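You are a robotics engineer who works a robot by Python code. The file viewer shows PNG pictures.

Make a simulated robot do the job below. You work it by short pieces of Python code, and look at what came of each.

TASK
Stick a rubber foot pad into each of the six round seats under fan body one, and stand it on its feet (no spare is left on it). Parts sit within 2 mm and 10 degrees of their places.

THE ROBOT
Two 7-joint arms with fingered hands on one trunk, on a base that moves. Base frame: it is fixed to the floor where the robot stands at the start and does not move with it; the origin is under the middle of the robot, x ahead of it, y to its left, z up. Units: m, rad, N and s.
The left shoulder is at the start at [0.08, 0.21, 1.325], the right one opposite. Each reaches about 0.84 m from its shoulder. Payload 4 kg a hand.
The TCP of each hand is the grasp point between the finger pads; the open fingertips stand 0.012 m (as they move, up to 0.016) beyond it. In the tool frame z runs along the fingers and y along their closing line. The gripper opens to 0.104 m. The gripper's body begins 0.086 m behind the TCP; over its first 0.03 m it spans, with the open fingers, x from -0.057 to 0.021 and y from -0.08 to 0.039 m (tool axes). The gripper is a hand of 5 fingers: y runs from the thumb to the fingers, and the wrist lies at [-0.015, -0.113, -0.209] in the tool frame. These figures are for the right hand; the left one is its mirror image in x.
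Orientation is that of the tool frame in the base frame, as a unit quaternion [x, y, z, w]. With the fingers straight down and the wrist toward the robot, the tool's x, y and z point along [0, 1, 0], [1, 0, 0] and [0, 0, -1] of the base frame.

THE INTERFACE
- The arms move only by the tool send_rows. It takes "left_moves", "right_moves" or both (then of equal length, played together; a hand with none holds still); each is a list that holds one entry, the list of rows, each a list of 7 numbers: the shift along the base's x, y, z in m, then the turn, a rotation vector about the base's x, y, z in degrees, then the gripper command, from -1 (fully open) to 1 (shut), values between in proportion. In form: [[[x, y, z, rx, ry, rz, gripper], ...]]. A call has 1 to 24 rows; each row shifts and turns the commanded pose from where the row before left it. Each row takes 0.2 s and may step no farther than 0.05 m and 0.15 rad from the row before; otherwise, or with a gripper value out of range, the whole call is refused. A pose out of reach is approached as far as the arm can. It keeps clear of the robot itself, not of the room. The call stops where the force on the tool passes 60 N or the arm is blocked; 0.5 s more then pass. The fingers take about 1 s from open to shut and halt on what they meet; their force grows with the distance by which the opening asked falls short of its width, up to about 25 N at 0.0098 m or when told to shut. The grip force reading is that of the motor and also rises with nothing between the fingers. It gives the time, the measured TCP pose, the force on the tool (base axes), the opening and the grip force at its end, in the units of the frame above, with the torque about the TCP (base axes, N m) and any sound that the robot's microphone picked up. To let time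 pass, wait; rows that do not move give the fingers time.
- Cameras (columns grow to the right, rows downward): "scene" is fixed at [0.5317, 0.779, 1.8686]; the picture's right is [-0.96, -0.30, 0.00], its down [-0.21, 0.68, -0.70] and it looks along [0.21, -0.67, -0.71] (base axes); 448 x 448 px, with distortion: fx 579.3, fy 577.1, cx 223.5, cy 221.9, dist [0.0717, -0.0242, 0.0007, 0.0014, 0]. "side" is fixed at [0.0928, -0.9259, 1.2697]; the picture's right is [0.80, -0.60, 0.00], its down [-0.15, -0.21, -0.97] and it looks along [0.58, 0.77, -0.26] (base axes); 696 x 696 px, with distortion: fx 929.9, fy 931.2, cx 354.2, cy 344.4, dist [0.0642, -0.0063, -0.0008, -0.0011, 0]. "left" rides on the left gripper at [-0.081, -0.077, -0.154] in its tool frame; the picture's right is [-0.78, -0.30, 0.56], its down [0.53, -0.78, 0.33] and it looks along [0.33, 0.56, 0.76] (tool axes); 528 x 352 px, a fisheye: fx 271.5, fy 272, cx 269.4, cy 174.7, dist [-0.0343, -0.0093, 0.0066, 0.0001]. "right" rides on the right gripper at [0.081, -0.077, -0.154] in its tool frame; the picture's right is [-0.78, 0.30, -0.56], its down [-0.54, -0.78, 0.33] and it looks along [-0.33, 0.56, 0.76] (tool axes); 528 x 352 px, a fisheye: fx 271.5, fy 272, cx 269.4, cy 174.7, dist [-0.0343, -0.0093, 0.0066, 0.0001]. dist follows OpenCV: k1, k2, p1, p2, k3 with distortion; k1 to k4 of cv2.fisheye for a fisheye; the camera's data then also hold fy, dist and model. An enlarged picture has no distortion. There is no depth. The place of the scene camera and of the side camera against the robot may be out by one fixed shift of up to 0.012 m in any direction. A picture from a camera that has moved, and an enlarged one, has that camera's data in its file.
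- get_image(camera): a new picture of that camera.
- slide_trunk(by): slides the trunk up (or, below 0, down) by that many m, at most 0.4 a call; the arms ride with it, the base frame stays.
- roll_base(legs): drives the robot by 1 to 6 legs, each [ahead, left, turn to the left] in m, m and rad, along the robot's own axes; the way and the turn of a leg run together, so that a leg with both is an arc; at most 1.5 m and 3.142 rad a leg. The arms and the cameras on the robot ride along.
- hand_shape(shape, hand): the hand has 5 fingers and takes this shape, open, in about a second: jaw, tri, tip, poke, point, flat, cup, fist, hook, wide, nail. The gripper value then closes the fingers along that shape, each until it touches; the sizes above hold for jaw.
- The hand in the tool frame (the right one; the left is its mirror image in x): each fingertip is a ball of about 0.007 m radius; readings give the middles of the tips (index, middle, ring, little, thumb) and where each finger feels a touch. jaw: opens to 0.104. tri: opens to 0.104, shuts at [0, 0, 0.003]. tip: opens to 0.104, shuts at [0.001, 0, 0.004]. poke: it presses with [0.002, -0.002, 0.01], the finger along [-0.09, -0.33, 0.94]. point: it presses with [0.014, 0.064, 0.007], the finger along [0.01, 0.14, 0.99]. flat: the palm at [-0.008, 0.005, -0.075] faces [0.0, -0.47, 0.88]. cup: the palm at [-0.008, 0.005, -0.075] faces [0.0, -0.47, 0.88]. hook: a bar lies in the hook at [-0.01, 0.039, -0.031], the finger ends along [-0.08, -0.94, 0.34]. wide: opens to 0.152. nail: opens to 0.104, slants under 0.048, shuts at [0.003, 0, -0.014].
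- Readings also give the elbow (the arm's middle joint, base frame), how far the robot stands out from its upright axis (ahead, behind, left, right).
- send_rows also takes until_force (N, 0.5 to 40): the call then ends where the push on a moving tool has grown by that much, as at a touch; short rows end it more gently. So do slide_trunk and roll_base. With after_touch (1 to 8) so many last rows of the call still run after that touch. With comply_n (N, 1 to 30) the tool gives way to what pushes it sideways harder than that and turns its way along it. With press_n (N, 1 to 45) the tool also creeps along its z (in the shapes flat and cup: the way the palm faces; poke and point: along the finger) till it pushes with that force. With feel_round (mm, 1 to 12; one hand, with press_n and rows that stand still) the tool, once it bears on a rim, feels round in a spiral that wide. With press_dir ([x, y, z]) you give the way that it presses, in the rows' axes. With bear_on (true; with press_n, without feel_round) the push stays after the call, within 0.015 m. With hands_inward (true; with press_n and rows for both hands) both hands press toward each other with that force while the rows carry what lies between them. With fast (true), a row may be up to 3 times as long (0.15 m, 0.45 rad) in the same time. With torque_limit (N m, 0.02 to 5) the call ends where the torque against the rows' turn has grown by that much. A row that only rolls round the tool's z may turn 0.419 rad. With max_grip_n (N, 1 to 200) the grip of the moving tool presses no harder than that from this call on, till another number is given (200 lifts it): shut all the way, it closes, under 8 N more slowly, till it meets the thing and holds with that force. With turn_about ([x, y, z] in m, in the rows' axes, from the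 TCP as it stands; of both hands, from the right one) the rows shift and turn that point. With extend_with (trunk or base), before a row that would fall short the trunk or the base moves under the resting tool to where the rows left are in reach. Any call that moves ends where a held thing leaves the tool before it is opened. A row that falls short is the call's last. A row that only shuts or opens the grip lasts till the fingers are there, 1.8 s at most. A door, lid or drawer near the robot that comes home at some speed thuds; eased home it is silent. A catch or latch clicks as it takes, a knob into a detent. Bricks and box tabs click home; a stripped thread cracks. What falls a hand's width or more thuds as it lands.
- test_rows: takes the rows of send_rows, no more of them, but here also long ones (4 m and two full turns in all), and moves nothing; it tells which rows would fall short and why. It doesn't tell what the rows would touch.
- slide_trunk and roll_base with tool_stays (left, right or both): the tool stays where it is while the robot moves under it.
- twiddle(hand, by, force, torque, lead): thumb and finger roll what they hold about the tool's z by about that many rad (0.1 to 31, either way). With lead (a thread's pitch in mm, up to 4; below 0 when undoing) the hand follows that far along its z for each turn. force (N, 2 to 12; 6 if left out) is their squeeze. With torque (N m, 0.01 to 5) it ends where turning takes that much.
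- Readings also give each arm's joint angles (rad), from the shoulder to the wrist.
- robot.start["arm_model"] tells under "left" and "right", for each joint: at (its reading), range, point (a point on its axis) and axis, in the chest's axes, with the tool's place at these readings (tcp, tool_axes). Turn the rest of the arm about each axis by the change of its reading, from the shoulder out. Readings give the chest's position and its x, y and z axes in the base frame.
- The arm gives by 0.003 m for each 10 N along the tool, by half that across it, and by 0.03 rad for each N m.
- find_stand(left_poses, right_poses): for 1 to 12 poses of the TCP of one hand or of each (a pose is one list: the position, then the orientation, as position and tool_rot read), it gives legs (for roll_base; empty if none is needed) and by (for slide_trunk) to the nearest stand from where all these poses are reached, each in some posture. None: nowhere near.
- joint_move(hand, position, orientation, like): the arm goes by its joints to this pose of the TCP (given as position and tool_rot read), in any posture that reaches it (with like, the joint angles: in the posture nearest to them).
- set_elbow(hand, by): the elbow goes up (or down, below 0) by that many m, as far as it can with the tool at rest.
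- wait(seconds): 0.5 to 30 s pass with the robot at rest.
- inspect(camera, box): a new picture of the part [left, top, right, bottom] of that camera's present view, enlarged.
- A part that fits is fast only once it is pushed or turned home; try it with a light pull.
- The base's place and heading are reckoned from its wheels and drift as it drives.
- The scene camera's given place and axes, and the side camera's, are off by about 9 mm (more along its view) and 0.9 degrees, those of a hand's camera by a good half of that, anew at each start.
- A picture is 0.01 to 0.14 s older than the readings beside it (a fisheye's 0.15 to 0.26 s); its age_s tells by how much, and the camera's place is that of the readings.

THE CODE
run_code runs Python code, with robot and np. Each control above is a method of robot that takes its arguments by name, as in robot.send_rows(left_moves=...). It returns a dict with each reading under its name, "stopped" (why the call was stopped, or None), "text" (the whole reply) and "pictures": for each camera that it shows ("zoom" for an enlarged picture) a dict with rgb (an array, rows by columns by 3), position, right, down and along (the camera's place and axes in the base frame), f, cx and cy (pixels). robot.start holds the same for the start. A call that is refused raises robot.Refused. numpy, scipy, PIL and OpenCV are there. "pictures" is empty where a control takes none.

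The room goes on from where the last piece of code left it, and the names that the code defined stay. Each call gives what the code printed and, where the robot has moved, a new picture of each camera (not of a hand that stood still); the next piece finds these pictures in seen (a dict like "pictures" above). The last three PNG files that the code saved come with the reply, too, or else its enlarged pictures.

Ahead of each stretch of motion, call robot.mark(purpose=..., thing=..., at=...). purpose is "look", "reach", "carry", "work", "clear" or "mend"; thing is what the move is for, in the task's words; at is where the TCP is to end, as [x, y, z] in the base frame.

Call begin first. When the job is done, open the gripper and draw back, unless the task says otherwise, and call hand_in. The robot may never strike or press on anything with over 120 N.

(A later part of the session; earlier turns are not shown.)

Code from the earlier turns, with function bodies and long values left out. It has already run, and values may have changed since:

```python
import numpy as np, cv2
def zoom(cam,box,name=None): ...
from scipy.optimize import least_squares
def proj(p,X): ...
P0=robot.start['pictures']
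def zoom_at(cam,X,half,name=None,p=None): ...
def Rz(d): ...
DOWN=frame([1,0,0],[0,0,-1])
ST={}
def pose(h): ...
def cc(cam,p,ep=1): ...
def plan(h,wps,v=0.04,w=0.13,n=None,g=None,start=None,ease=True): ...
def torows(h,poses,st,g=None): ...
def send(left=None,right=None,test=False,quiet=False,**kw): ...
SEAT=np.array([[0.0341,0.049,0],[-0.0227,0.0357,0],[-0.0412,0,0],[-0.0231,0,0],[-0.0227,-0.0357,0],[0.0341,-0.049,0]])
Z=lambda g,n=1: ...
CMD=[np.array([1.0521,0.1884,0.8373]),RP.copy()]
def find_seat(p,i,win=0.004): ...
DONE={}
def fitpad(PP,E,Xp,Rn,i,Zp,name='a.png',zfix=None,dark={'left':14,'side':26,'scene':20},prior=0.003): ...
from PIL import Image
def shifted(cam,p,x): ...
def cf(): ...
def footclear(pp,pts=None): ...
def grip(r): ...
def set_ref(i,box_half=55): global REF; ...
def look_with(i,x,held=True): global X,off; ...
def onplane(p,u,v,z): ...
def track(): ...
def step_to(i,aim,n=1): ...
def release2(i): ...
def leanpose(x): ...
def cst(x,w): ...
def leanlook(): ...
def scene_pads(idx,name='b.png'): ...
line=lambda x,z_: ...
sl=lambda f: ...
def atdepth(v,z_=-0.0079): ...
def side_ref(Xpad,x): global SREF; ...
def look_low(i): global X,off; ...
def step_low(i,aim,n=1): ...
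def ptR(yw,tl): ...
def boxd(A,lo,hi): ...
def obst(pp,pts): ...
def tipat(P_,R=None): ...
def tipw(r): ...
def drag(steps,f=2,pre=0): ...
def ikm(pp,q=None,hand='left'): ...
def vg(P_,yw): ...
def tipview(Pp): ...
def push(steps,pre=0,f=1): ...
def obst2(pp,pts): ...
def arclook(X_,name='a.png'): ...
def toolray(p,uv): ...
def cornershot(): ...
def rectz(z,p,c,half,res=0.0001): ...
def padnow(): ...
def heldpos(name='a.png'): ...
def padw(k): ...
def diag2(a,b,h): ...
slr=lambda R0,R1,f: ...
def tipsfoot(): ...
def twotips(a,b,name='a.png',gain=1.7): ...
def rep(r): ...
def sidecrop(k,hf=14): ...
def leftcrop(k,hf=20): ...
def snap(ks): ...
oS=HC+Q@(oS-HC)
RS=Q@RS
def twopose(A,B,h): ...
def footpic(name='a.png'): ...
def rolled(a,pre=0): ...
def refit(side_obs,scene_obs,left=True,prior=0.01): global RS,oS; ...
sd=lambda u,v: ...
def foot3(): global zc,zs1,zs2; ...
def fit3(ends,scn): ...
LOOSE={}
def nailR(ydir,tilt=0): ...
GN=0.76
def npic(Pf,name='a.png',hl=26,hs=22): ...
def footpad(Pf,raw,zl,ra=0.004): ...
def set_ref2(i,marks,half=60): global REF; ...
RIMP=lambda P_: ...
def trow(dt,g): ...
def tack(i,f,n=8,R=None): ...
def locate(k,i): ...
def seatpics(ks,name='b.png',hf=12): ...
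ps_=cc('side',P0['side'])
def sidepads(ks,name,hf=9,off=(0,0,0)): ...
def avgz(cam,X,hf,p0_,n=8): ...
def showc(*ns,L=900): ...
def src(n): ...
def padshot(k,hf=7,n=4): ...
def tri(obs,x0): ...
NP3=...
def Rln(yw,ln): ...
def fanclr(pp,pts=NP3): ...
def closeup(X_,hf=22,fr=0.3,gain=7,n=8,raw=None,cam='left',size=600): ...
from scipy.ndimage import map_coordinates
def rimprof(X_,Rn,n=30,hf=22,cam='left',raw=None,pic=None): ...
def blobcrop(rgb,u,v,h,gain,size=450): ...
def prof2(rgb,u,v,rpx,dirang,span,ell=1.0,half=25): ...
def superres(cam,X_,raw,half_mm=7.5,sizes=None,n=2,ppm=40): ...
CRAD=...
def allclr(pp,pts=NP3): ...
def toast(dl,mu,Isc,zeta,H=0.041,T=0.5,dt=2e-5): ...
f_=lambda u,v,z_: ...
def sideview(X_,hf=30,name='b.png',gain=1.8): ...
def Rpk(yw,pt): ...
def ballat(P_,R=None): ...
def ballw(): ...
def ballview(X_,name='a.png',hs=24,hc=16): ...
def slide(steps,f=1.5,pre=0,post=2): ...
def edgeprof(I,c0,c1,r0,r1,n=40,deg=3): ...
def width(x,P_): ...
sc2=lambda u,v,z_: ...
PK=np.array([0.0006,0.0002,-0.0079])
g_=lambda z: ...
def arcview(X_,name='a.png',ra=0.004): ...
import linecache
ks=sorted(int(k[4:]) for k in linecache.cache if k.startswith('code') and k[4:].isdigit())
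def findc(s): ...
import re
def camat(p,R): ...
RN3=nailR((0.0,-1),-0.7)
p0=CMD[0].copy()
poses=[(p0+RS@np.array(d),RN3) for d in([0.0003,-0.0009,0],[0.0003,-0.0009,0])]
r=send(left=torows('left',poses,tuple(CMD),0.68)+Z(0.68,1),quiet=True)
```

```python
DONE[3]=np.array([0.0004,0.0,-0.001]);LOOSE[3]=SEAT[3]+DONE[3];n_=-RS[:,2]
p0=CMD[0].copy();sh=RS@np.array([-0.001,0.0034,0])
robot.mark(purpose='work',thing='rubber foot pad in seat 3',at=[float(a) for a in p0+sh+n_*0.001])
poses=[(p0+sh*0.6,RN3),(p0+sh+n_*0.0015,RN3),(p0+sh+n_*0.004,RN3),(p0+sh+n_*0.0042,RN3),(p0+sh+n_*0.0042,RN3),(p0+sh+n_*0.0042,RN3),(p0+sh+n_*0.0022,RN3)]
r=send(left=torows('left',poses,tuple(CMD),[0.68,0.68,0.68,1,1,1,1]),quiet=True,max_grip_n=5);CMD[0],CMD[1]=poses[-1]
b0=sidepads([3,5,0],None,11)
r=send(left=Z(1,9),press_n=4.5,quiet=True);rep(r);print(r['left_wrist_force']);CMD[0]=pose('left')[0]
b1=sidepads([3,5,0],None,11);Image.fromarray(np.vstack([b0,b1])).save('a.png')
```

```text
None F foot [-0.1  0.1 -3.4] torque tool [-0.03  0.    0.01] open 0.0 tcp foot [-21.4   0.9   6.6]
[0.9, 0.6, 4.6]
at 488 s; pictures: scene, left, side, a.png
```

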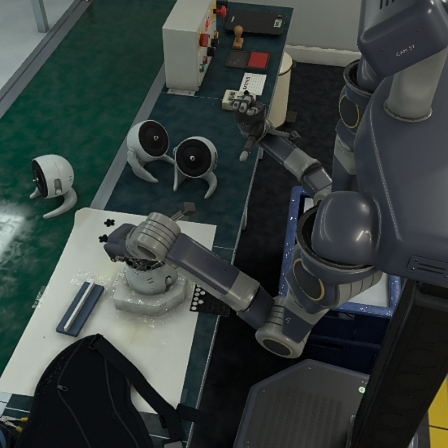

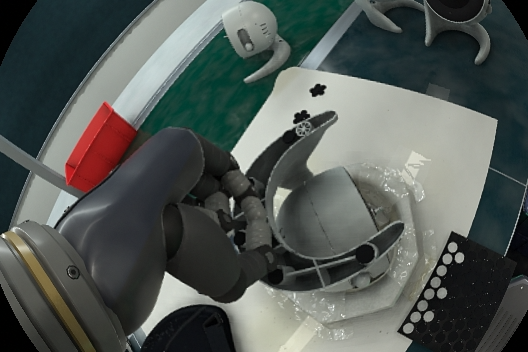

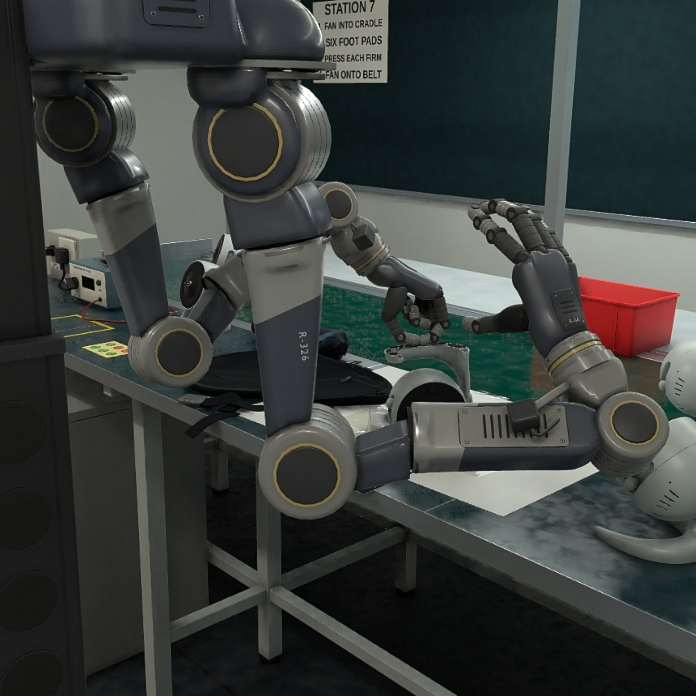

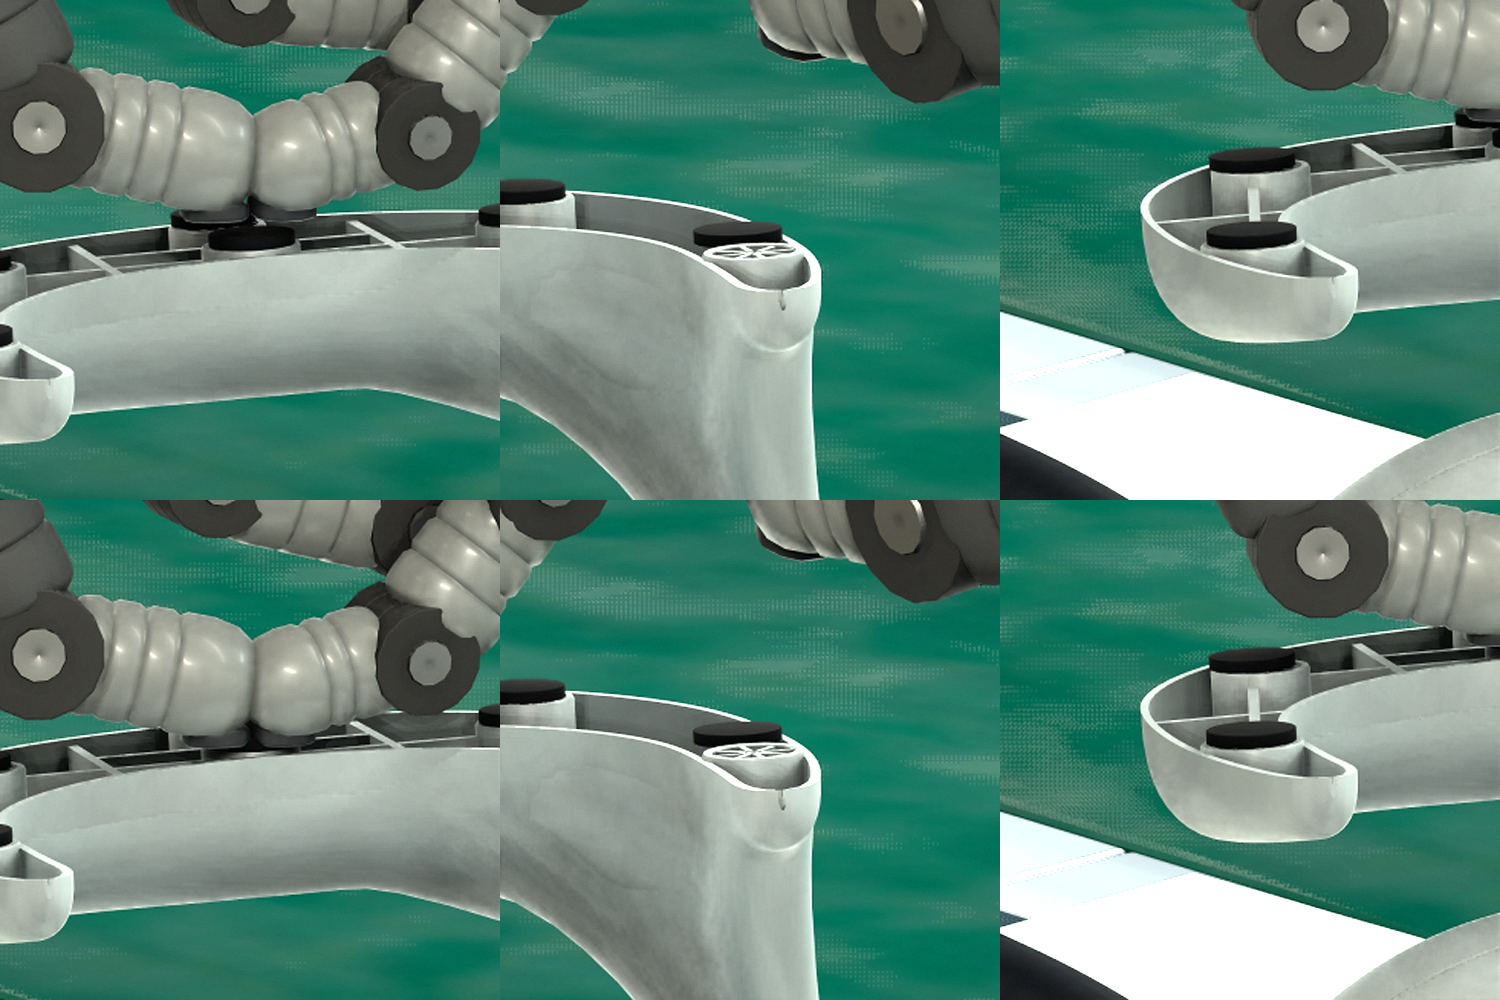

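```python
I=superres('side',oS+RS@LOOSE[3],ps_,half_mm=14,sizes=[40,44,48,52,56],n=2,ppm=56)
Image.fromarray(np.clip((I[450:1050]-3)*2.8,0,255).astype(np.uint8)).save('a.png')
rawL=cc('left',robot.get_image(camera='left')['pictures']['left'])
Image.fromarray(closeup(oS+RS@LOOSE[3],hf=22,fr=0.42,gain=3,n=4,raw=rawL,size=900)).save('b.png')
```

```text
at 488 s; pictures: a.png, b.png
```

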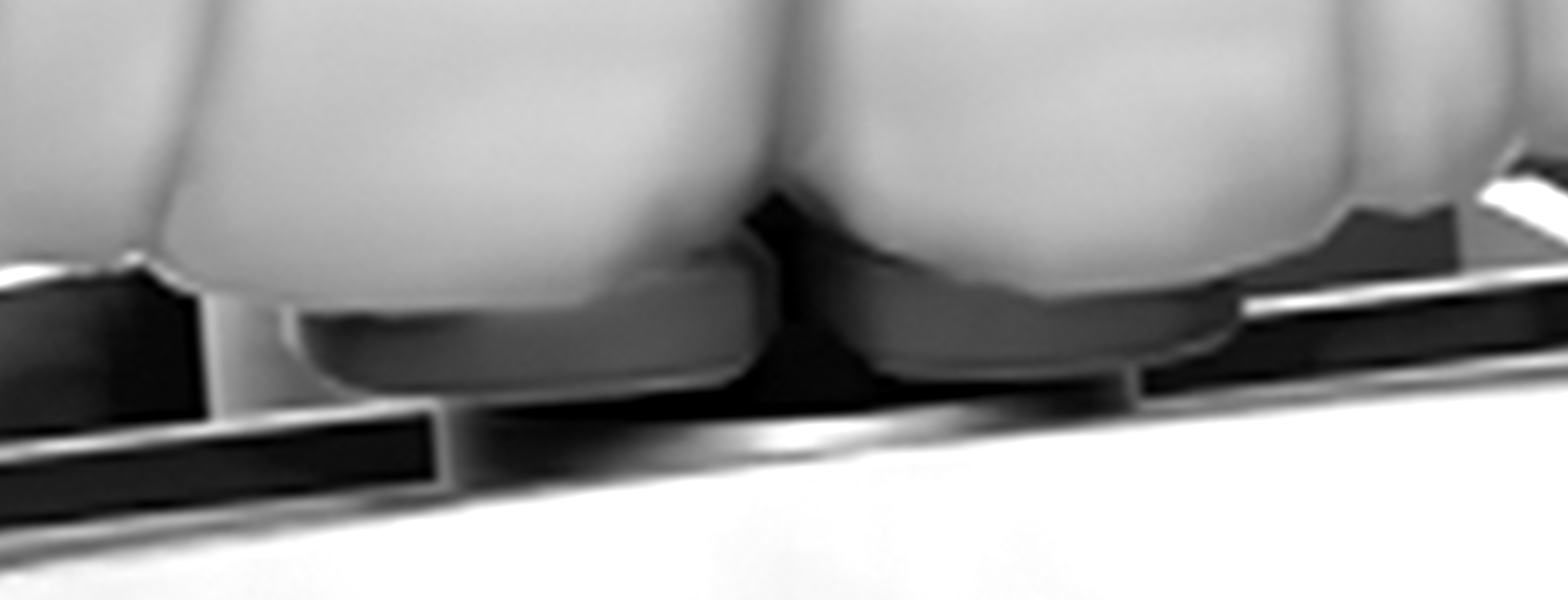

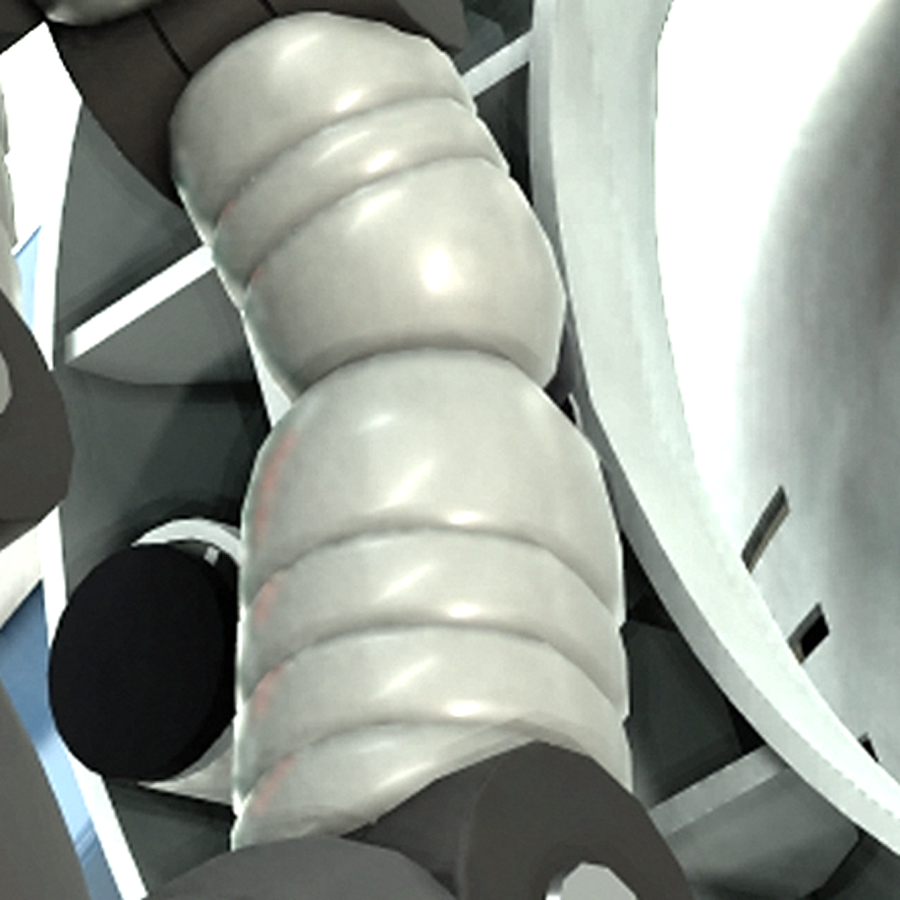

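```python
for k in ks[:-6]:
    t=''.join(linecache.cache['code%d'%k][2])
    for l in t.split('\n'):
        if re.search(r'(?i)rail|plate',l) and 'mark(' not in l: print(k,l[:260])
zs=zoom('scene',[40,265,130,355]);Image.fromarray(cv2.resize(np.clip(zs['rgb']*1.4,0,255).astype(np.uint8),(1000,1000),interpolation=cv2.INTER_CUBIC)).save('a.png')
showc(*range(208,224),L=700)
```

```text
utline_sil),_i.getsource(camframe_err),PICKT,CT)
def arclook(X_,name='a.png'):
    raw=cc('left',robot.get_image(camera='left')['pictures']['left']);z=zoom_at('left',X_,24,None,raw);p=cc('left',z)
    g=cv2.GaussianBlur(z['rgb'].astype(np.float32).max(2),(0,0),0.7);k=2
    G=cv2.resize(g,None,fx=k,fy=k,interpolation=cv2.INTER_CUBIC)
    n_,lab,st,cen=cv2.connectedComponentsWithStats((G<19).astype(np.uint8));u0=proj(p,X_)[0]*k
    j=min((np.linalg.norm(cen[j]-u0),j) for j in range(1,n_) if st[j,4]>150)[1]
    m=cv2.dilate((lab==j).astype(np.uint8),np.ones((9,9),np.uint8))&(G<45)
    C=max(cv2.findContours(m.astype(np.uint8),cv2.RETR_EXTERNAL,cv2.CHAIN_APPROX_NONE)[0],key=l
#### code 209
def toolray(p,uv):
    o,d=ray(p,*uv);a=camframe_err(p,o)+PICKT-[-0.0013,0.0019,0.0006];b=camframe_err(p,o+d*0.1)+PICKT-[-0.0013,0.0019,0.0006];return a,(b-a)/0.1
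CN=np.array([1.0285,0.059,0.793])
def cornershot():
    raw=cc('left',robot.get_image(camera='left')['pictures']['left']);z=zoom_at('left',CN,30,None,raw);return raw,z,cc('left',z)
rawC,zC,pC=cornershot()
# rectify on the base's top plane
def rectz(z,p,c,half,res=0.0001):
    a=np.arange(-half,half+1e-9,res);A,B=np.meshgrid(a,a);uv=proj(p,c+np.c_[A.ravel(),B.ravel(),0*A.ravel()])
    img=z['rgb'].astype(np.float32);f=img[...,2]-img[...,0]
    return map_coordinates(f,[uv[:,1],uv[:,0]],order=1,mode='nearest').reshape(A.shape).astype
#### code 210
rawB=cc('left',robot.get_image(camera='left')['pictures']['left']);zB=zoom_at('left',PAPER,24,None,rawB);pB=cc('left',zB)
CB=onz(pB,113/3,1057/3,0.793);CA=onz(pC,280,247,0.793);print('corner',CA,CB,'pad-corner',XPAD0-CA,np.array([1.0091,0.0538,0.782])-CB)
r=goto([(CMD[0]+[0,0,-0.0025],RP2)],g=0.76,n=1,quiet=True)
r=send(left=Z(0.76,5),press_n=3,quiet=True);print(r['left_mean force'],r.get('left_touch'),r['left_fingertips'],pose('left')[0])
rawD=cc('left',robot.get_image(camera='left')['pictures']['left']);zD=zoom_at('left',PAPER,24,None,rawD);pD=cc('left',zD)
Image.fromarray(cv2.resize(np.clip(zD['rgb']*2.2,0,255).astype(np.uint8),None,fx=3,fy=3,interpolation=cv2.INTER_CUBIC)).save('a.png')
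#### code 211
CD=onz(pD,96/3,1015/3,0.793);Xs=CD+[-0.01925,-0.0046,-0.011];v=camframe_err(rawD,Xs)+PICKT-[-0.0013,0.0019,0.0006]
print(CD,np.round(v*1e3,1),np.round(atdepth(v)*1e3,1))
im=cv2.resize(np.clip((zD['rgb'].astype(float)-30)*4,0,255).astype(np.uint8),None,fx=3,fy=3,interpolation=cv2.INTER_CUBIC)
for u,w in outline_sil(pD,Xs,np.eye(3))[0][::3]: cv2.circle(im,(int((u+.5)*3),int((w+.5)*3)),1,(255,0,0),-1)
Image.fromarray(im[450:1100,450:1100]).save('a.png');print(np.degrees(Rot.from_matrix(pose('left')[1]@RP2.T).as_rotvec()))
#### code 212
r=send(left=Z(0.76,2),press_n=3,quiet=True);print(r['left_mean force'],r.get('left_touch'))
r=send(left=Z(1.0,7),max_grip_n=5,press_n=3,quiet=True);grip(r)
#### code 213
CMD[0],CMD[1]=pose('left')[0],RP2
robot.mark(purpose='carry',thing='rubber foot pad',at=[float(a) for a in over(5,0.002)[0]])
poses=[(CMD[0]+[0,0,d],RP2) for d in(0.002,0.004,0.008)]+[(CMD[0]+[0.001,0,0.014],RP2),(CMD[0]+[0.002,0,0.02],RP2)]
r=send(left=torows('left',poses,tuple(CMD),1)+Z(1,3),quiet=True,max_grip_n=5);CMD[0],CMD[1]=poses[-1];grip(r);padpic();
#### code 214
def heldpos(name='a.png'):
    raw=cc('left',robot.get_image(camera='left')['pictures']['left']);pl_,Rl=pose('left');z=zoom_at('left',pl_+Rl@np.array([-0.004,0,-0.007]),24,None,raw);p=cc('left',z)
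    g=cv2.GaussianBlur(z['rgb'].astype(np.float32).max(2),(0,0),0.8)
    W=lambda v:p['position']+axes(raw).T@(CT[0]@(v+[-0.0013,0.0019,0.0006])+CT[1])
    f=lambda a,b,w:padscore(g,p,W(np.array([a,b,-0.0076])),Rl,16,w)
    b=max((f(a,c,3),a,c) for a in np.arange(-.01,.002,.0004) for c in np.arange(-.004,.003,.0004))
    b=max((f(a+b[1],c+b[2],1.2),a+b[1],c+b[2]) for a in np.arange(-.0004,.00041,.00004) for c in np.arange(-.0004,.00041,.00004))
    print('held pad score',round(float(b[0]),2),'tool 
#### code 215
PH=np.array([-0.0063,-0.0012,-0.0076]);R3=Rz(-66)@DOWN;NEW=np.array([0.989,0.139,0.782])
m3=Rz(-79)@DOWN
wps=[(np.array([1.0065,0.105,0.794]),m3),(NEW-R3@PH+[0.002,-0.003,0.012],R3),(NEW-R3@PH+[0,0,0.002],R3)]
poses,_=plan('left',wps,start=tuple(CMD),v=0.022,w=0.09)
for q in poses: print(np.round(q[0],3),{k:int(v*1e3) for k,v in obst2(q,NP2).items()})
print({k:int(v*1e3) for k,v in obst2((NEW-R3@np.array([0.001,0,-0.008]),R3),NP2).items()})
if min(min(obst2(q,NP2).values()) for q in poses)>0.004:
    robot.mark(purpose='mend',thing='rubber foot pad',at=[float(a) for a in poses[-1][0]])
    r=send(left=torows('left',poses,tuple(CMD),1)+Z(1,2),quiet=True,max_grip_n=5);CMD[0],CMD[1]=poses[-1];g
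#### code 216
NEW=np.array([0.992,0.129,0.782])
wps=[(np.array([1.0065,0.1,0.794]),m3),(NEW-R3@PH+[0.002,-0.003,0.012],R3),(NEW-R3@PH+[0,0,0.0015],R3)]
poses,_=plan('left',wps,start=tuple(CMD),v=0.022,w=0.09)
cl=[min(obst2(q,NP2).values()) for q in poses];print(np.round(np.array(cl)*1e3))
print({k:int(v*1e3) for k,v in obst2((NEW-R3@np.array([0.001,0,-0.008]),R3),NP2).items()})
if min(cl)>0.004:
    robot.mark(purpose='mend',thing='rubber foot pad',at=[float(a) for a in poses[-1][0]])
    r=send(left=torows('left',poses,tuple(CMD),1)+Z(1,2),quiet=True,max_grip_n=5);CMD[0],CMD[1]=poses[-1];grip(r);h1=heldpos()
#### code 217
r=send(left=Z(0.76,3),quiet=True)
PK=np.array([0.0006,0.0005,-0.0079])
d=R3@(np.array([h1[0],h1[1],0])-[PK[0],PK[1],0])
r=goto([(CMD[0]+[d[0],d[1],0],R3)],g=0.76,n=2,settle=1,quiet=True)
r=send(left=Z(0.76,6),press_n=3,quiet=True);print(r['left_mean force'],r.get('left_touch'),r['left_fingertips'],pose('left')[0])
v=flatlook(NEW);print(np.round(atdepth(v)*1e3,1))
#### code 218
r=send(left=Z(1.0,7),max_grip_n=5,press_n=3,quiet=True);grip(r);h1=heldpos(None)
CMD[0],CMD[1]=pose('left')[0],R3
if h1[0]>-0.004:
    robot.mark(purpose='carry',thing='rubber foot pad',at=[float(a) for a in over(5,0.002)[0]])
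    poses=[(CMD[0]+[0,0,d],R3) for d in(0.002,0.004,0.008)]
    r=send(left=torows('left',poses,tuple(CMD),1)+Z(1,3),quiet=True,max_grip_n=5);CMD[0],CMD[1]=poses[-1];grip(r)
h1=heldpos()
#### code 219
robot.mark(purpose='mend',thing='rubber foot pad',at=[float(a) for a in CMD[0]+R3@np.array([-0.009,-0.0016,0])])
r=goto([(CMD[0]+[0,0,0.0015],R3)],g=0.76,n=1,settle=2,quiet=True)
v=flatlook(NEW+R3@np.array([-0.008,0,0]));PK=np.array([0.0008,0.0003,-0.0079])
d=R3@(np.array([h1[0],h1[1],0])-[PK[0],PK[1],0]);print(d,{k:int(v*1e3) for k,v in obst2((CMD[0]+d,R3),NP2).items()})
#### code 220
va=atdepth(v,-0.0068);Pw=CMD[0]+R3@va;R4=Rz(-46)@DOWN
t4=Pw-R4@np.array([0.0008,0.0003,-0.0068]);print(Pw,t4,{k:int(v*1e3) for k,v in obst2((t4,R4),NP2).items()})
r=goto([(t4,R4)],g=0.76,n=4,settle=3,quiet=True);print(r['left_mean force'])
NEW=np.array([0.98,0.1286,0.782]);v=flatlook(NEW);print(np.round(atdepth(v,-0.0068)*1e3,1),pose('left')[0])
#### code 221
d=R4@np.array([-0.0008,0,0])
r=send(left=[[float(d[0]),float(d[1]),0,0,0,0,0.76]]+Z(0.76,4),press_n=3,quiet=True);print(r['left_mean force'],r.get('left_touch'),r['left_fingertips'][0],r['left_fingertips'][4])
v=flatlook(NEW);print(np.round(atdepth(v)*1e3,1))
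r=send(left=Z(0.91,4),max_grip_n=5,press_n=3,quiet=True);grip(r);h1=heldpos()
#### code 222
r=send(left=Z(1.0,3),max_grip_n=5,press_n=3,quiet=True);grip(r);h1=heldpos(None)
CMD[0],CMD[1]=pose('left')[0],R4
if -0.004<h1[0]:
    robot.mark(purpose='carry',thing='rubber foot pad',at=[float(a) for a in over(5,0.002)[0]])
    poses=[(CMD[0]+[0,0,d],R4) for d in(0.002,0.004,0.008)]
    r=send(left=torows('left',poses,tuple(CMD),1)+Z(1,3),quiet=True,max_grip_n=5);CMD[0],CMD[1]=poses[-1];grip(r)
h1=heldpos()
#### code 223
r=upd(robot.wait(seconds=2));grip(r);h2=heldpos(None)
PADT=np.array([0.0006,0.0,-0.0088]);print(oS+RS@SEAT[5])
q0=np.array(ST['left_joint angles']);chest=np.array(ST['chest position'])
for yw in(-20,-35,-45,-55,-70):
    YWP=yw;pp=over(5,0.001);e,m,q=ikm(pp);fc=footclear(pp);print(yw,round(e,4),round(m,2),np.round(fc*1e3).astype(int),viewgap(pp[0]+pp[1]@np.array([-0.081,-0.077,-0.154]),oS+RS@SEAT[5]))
at 488 s; pictures: a.png
```

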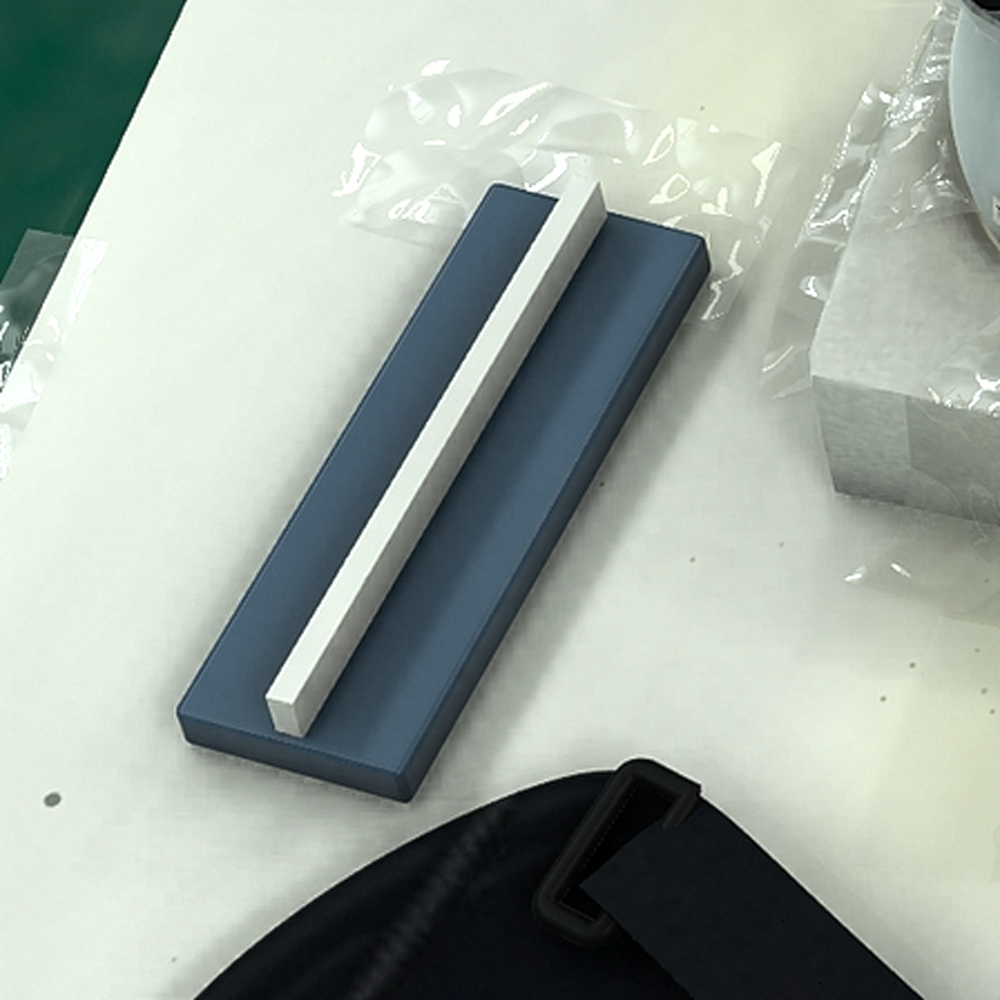

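```python
def toast(h,dl,mu=0.9,tau=0.003,drop=0.001,tilt=0.0,isc=1.0,T=0.5,dt=5e-5):
    # vectorised over dl; x outward, step top z=h for x<0
    r_,t_=0.0054,0.00075;I_=isc*(r_**2/4+(2*t_)**2/12);n=len(dl)
    x=np.array(dl,float);z=np.full(n,h+t_+drop);a=np.full(n,-tilt);vx=np.zeros(n);vz=np.zeros(n);w=np.zeros(n)
    def hit(px,pz,nx,nz,d,m):
        rx,rz=px-x,pz-z;ux=vx-w*rz;uz=vz+w*rx;vn=ux*nx+uz*nz;vt=-ux*nz+uz*nx
        cn=rx*nz-rz*nx;ct=rx*nx+rz*nz;mn=1/(1+cn**2/I_);mt=1/(1+ct**2/I_)
        fn=np.where(m,np.maximum(0,mn*(d/tau**2-2*vn/tau)),0);ft=np.clip(-mt*vt/(4*dt),-mu*fn,mu*fn)
        return fn*nx-ft*nz,fn*nz+ft*nx,fn*cn+ft*ct
    for _ in range(int(T/dt)):
        c,s=np.cos(a),np.sin(a);F=np.zeros((3,n));F[1]=-9.81
        for sx,sz in((1,1),(1,-1),(-1,1),(-1,-1)):
            px=x+c*sx*r_-s*sz*t_;pz=z+s*sx*r_+c*sz*t_
            F+=hit(px,pz,0,1,-pz,pz<0)
            ins=(px<0)&(pz<h);top=(h-pz)<-px
            F+=hit(px,pz,np.where(top,0,1),np.where(top,1,0),np.where(top,h-pz,-px),ins)
        lx=c*(0-x)+s*(h-z);lz=-s*(0-x)+c*(h-z);dx=r_-abs(lx);dz=t_-abs(lz);ins=(dx>0)&(dz>0);fz=dz<dx
        nlx=np.where(fz,0,-np.sign(lx));nlz=np.where(fz,-np.sign(lz),0)
        F+=hit(0*x,0*x+h,c*nlx-s*nlz,s*nlx+c*nlz,np.where(fz,dz,dx),ins)
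        vx+=F[0]*dt;vz+=F[1]*dt;w+=F[2]/I_*dt;x+=vx*dt;z+=vz*dt;a+=w*dt
    return np.round(-np.degrees(a)/10).astype(int)*10,np.round(x*1e3).astype(int)
dl=np.array([0.3,0.7,1,1.5,2,2.5,3,3.5,4,4.5])*1e-3
import time;t0=time.time()
for h in(0.012,0.041):
    for mu,drop in((0.9,0.0003),(0.9,0.002),(0.5,0.001)):
        a_,x_=toast(h,dl,mu=mu,drop=drop,T=0.4,dt=1e-4);print(h,mu,drop,a_,x_)
print(time.time()-t0)
```

```text
0.012 0.9 0.0003 [180 180 180 180 180 180 180  90  60  50] [7 7 7 7 7 8 9 4 3 4]
0.012 0.9 0.002 [180 180 180 180 180 180 180 180  60  50] [ 7  7  8  8  8  8  9 10  3  4]
0.012 0.5 0.001 [180 180 180 180 180 180 180  90  60  50] [ 7  7  7  8  8  9 10  5  4  4]
0.041 0.9 0.0003 [180 180 180 180 180 180 180 180 180 180] [9 9 9 9 9 8 8 9 8 6]
0.041 0.9 0.002 [180 180 180 180 180 180 180 180 360 360] [ 9  9  9  9 10 10 10  7 20 16]
0.041 0.5 0.001 [180 180 180 180 180 180 180 180 180 180] [8 8 8 8 8 8 8 7 7 6]
37.37792205810547
at 488 s; pictures: none, as the robot has not moved
```

```python
NP4=NP3.copy();NP4[0]=[-0.0025,0.0136,-0.014,0.0075];NP4[1]=[-0.0027,-0.0136,-0.015,0.0085]
NP4=np.r_[NP4,[[0.026,0.005,-0.040,0.009],[0.026,0.028,-0.041,0.009],[-0.0675,-0.08,-0.162,0.012]]]
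def pickclr(P,yw):
    R=Rz(yw)@DOWN;pp=(np.array([P[0],P[1],0.782])-R@PK,R);A=pp[0]+NP4[:,:3]@R.T;r=NP4[:,3]
    d=allclr(pp,NP4);d.pop('bench');o=obst2(pp,NP4)
    for k in('base','rail','bag'): d[k]=int(o[k]*1e3)
    return d,pp
xs=np.arange(0.82,0.99,0.006);ys=np.arange(0.06,0.15,0.006);yws=list(range(-100,90,15))
q0=np.array(ST['left_joint angles']);chest=np.array(ST['chest position'])
for P in[(0.85,0.09),(0.88,0.115),(0.93,0.12),(0.98,0.125)]:
    print(P,[(yw,round(ikm(pickclr(P,yw)[1])[0],3),round(ikm(pickclr(P,yw)[1])[1],2)) for yw in(-100,-70,-40,-10,20,50,80)])
t0=time.time();G_={}
for y in ys[::-1]:
    line=''
    for x in xs:
        if cv2.pointPolygonTest(CRAD*1000,(float(x*1e3),float(y*1e3)),True)>-5: line+='  ##  ';continue
        c=[(min(pickclr((x,y),yw)[0].values()),yw) for yw in yws];b=max(c);G_[(round(x,3),round(y,3))]=c;line+='%2d/%-3d'%(b[0],b[1]//10)
    print('%.3f'%y,line)
print('     ',''.join('%.3f '%x for x in xs),time.time()-t0)
```

```text
(0.85, 0.09) [(-100, np.float64(0.0), np.float64(0.24)), (-70, np.float64(0.0), np.float64(0.54)), (-40, np.float64(0.0), np.float64(0.82)), (-10, np.float64(0.0), np.float64(0.77)), (20, np.float64(0.0), np.float64(0.69)), (50, np.float64(0.0), np.float64(0.38)), (80, np.float64(0.0), np.float64(0.24))]
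(0.88, 0.115) [(-100, np.float64(0.0), np.float64(0.23)), (-70, np.float64(0.0), np.float64(0.48)), (-40, np.float64(0.0), np.float64(0.82)), (-10, np.float64(0.0), np.float64(0.83)), (20, np.float64(0.0), np.float64(0.76)), (50, np.float64(0.0), np.float64(0.47)), (80, np.float64(0.0), np.float64(0.3))]
(0.93, 0.12) [(-100, np.float64(0.0), np.float64(0.28)), (-70, np.float64(0.0), np.float64(0.49)), (-40, np.float64(0.0), np.float64(0.79)), (-10, np.float64(0.0), np.float64(0.96)), (20, np.float64(0.0), np.float64(0.83)), (50, np.float64(0.0), np.float64(0.57)), (80, np.float64(0.0), np.float64(0.37))]
(0.98, 0.125) [(-100, np.float64(0.0), np.float64(0.37)), (-70, np.float64(0.0), np.float64(0.54)), (-40, np.float64(0.0), np.float64(0.8)), (-10, np.float64(0.0), np.float64(0.99)), (20, np.float64(0.0), np.float64(0.91)), (50, np.float64(0.0), np.float64(0.66)), (80, np.float64(0.0), np.float64(0.43))]
0.144 14/-4 11/-4  8/-4  7/-3  7/-3  7/-3  7/-3  7/-3  7/-3  7/-3  7/-3  7/-3  7/-3  7/-3  7/-3  7/-3  7/-3  7/-3  7/-3  7/-3  7/-3  7/-3  7/-3  7/-3  9/-4  9/-4  9/-4  9/-4  7/-4 
0.138 13/-3 13/-3 11/-3 11/-3 10/-3 10/-3  9/-3  9/-3  8/-3  8/-3  7/-1  7/-1  7/-1  7/-1  7/-1  7/-1  7/-1  7/-1  7/-1  7/-1  7/-1  7/-1  8/-3 10/-3 13/-3 13/-3 14/-4 12/-4  7/-4 
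0.132 13/3  13/3  13/3  13/3  13/3  13/-1 13/-1 13/-1 13/-1 13/-1 13/-1 13/-1 12/-1 12/-1 11/-1 11/-1 10/-1  9/-1  9/-1  9/-1 10/-1 11/-1  8/-1  5/2   9/-3 12/-3 12/-3 12/-4 12/-6 
0.126 19/3  19/3  19/3  18/3  16/2  16/2  16/2  16/2  16/2  16/0  16/0  16/0  16/0  16/0  15/0  11/0   6/0   3/-1  3/-1  3/-1  5/-1  5/-1  5/-1  3/-1  6/-3  6/-3  8/-3  8/-4  9/-6 
0.120 25/3  25/3  24/3  22/2  22/2  22/2  20/2  19/2  19/2  14/0  13/0  13/0  12/0  11/0  11/0   9/0   4/0   0/0  -1/0  -1/-1  0/-1  0/-1  0/-1  1/-1  1/0   3/0   3/0   7/-3  7/-4 
0.114 31/3  30/3  25/3  20/2  19/2  18/2  15/2  13/2  13/2  11/2   7/0   7/0   6/0   5/0   5/0   3/0   2/0   0/0  -3/0  -4/0  -5/0  -5/0  -3/0  -1/0  -1/0  -1/-1  0/-1  5/-3  7/-4 
0.108 31/3  28/3  26/3  20/3  15/3  13/2   9/2   7/2   7/2   6/2   2/2   1/0   0/0   0/0   0/0  -1/0  -3/0  -3/0  -4/0  -5/0  -5/0  -6/0  -6/0  -7/0  -7/0  -4/-1   ##   1/-4  4/-6 
0.102 26/3  23/3  20/3  18/3  16/3  12/3   8/3   4/3   2/5   0/3   0/2  -4/0  -5/0  -6/0  -6/0    ##    ##    ##    ##    ##    ##    ##    ##    ##    ##    ##    ##    ##   0/-6 
0.096 22/3  19/3  16/3  12/3  10/3   8/3   3/3   1/5  -1/5    ##    ##    ##    ##    ##    ##    ##    ##    ##    ##    ##    ##    ##    ##    ##    ##    ##    ##    ##  -4/-7 
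0.090 19/5  16/5  13/5  11/5   9/5   6/5   3/5  -1/5  -4/5    ##    ##    ##    ##    ##    ##    ##    ##    ##    ##    ##    ##    ##    ##    ##    ##    ##    ##    ##  -8/-3 
0.084 23/5  20/5  16/5  12/5   8/5   5/5   0/5  -4/5    ##    ##    ##    ##    ##    ##    ##    ##    ##    ##    ##    ##    ##    ##    ##    ##    ##    ##    ##    ##    ##  
0.078 22/5  17/5  13/5   8/5   3/5   0/5  -3/5    ##    ##    ##    ##    ##    ##    ##    ##    ##    ##    ##    ##    ##    ##    ##    ##    ##    ##    ##    ##    ##    ##  
0.072 19/6  14/6  10/5   5/5   0/5  -4/5  -7/5    ##    ##    ##    ##    ##    ##    ##    ##    ##    ##    ##    ##    ##    ##    ##    ##    ##    ##    ##    ##    ##    ##  
0.066 17/6  12/6   7/6   2/6  -1/6  -6/6    ##    ##    ##    ##    ##    ##    ##    ##    ##    ##    ##    ##    ##    ##    ##    ##    ##    ##    ##    ##    ##    ##    ##  
0.060 14/6   9/6   4/6   0/6  -5/6    ##    ##    ##    ##    ##    ##    ##    ##    ##    ##    ##    ##    ##    ##    ##    ##    ##    ##    ##    ##    ##    ##    ##    ##  
      0.820 0.826 0.832 0.838 0.844 0.850 0.856 0.862 0.868 0.874 0.880 0.886 0.892 0.898 0.904 0.910 0.916 0.922 0.928 0.934 0.940 0.946 0.952 0.958 0.964 0.970 0.976 0.982 0.988  12.25521469116211
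at 488 s; pictures: none, as the robot has not moved
```

```python
locate(5,5)
raw=cc('left',robot.get_image(camera='left')['pictures']['left']);z=zoom_at('left',oS+RS@((LOOSE[5]+SEAT[5])/2),34,None,raw);p=cc('left',z)
uv,sc_=find_seat(p,5,0.004);X_=oS+RS@SEAT[5]
s=least_squares(lambda x:np.r_[(proj(shifted('left',p,x),X_)[0]-uv)/0.3,x[:3]/0.001,x[3:]/0.003],np.zeros(6),x_scale=[.001]*3+[.01]*3);p=shifted('left',p,s.x)
a=np.arange(-0.025,0.025,0.00005);A,B=np.meshgrid(a,a);c=np.array([0.025,-0.05,0.0005]);uv=proj(p,oS+(c+np.c_[A.ravel(),B.ravel(),0*A.ravel()])@RS.T)
im=np.stack([map_coordinates(z['rgb'][...,k].astype(np.float32),[uv[:,1],uv[:,0]],order=1).reshape(A.shape) for k in range(3)],2);im=np.clip(im*2.4,0,255).astype(np.uint8).copy()
for k in range(0,1000,100): cv2.line(im,(k,0),(k,12),(255,0,0),1);cv2.line(im,(0,k),(12,k),(255,0,0),1)
cv2.circle(im,tuple(int(t) for t in((LOOSE[5]-c)[:2]+0.025)/0.00005),108,(255,0,0),1)
Image.fromarray(im).save('a.png')
```

```text
5 seat 12.9 score 0.7 [ 21.5 -50.   -1. ]
at 488 s; pictures: a.png
```

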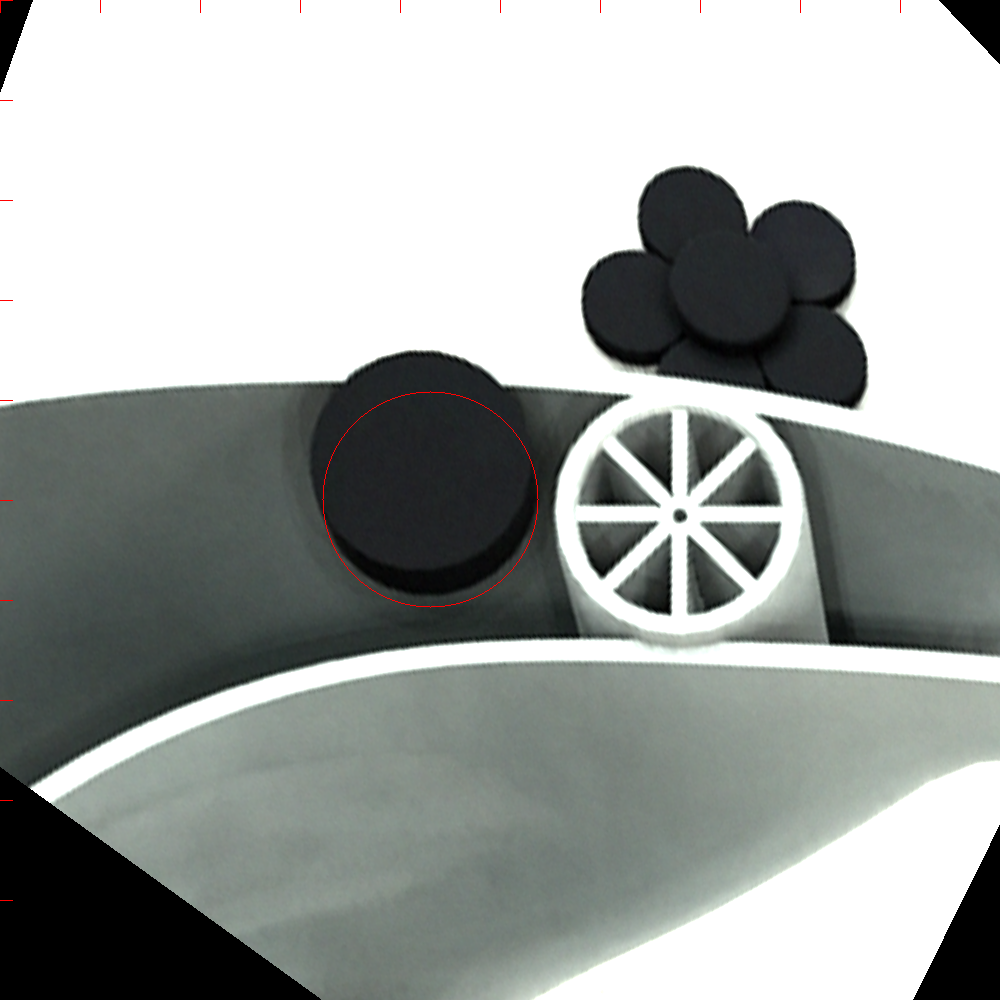

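```python
Xp=oS+RS@LOOSE[5]
Zp={'left':zoom_at('left',Xp,30,None,shifted('left',raw,s.x)),'side':zoom_at('side',Xp,22,None,cc('side',P0['side']))}
PP={c_:shifted(c_,cc(c_,Zp[c_]),s.x) for c_ in Zp}
X5,off5=fitpad(PP,None,Xp,RS,5,Zp,dark={'left':22,'side':45},name='a.png')
I=superres('side',oS+RS@(LOOSE[5]+[0.006,0,0]),ps_,half_mm=12,sizes=[40,44,48,52,56],n=2,ppm=56)
Image.fromarray(np.clip((I[350:1000]-3)*2.2,0,255).astype(np.uint8)).save('b.png')
```

```text
pad rel. seat 5 mm (foot axes) [-12.62  -1.48  -0.59] tilt 2.2 score 1.39
at 488 s; pictures: a.png, b.png
```

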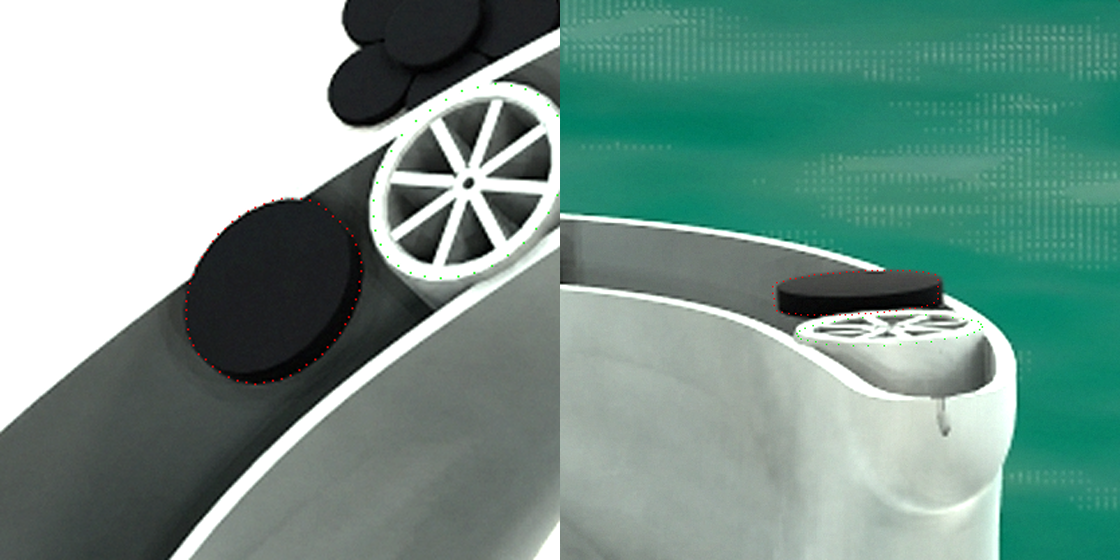

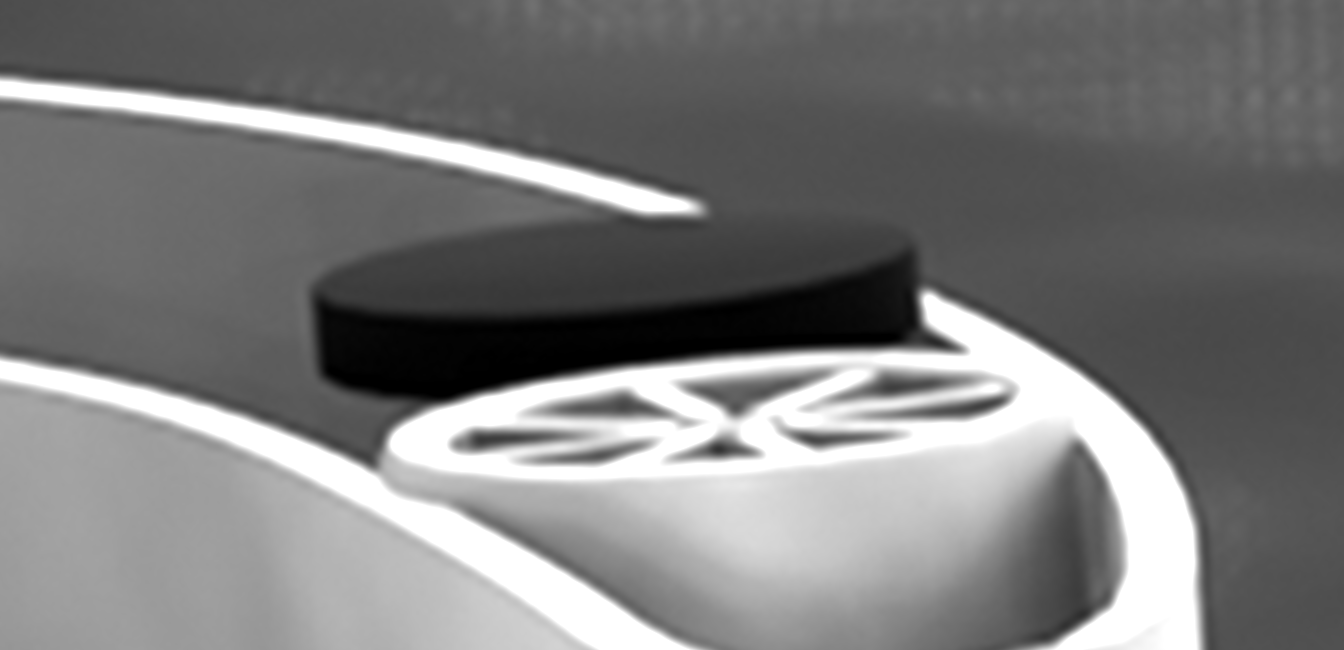

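```python
LOOSE[5]=SEAT[5]+np.array([-0.0126,-0.0014,-0.0006])
RN5=nailR((-0.95,-0.3),-1.4);tN=oS+RS@LOOSE[5]-RN5@PK;n_=-RS[:,2];p0,R0=pose('left')[0].copy(),CMD[1];CMD[0]=p0.copy();hv=tN+n_*0.006
q0=np.array(ST['left_joint angles']);chest=np.array(ST['chest position']);print(np.round(ikm((tN,RN5))[:2],3),np.round(RN5[:,1],2))
pre=[(p0+n_*0.0014,R0),(p0+n_*0.005,R0)]
ps2,_=plan('left',[((p0+hv)/2+n_*0.012,slr(R0,RN5,0.5)),(hv+n_*0.004,slr(R0,RN5,0.97)),(hv,RN5)],start=pre[-1],v=0.02,w=0.135);poses=pre+ps2
print([int(footclear(q,NP4).min()*1e3) for q in poses],len(poses))
rows=torows('left',poses,tuple(CMD),[1,1,1]+[GN]*(len(poses)-3));t=robot.test_rows(left_moves=[rows])['text'];print(t[:200])
```

```text
[0.    0.374] [ 0.7   0.71 -0.08]
[2, 6, 7, 11, 13, 15, 16, 16, 15, 12, 9, 7, 3] 13
every row is in reach
left fingertips at the last pose, as now bent (base frame): [[0.966, -0.009, 0.937], [0.953, -0.001, 0.979], [0.938, 0.01, 0.985], [0.93, 0.018, 0.989], [0.957, -0.015, 0.938]]
at 488 s; pictures: scene, side
```

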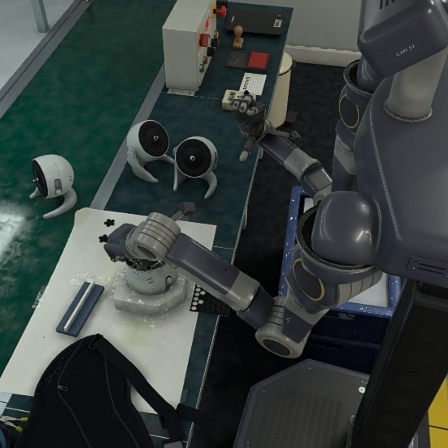

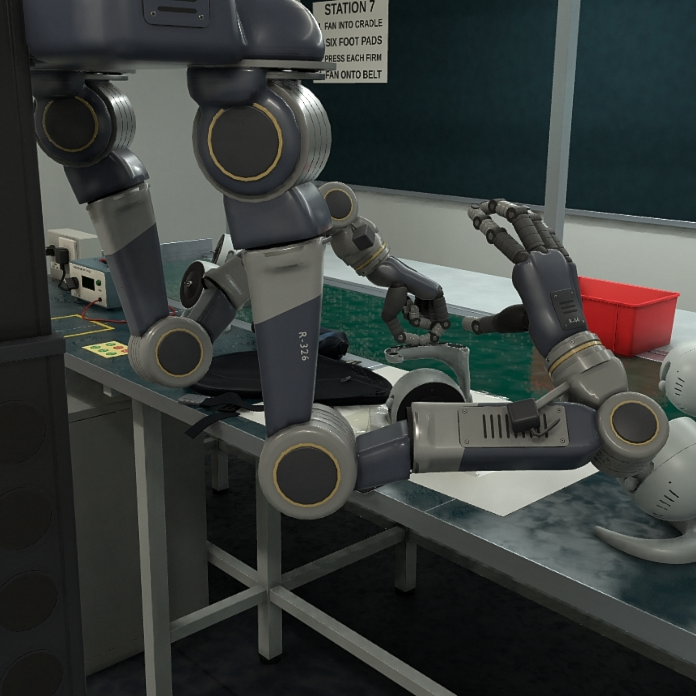

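```python
hv=tN+n_*0.007
ps2,_=plan('left',[((p0+hv)/2+n_*0.013,slr(R0,RN5,0.5)),(hv+n_*0.005,slr(R0,RN5,0.97)),(hv,RN5)],start=pre[-1],v=0.02,w=0.135);poses=pre+ps2
robot.mark(purpose='mend',thing='rubber foot pad (upside down, beside seat 5)',at=[float(a) for a in tN])
r=send(left=torows('left',poses,tuple(CMD),[1,1,1]+[GN]*(len(poses)-3))+Z(GN,3),quiet=True,max_grip_n=5);CMD[0],CMD[1]=poses[-1];rep(r)
raw,zl,zs=npic(LOOSE[5]);v=footpad(LOOSE[5],raw,zl,0.004)
sidepads([0,3,4],'b.png',9);
```

```text
None F foot [ 0.2 -0.2  0. ] torque tool [ 0.01 -0.01 -0.  ] open 0.0129 tcp foot [ 21.6 -52.1   1. ]
score 0.33 shift [1.4 1.9] pad in tool [ 3.1 -0.7 -1.7] at nail depth [-0.4 -3.8 -7.9]
at 491 s; pictures: scene, left, side, a.png, b.png
```

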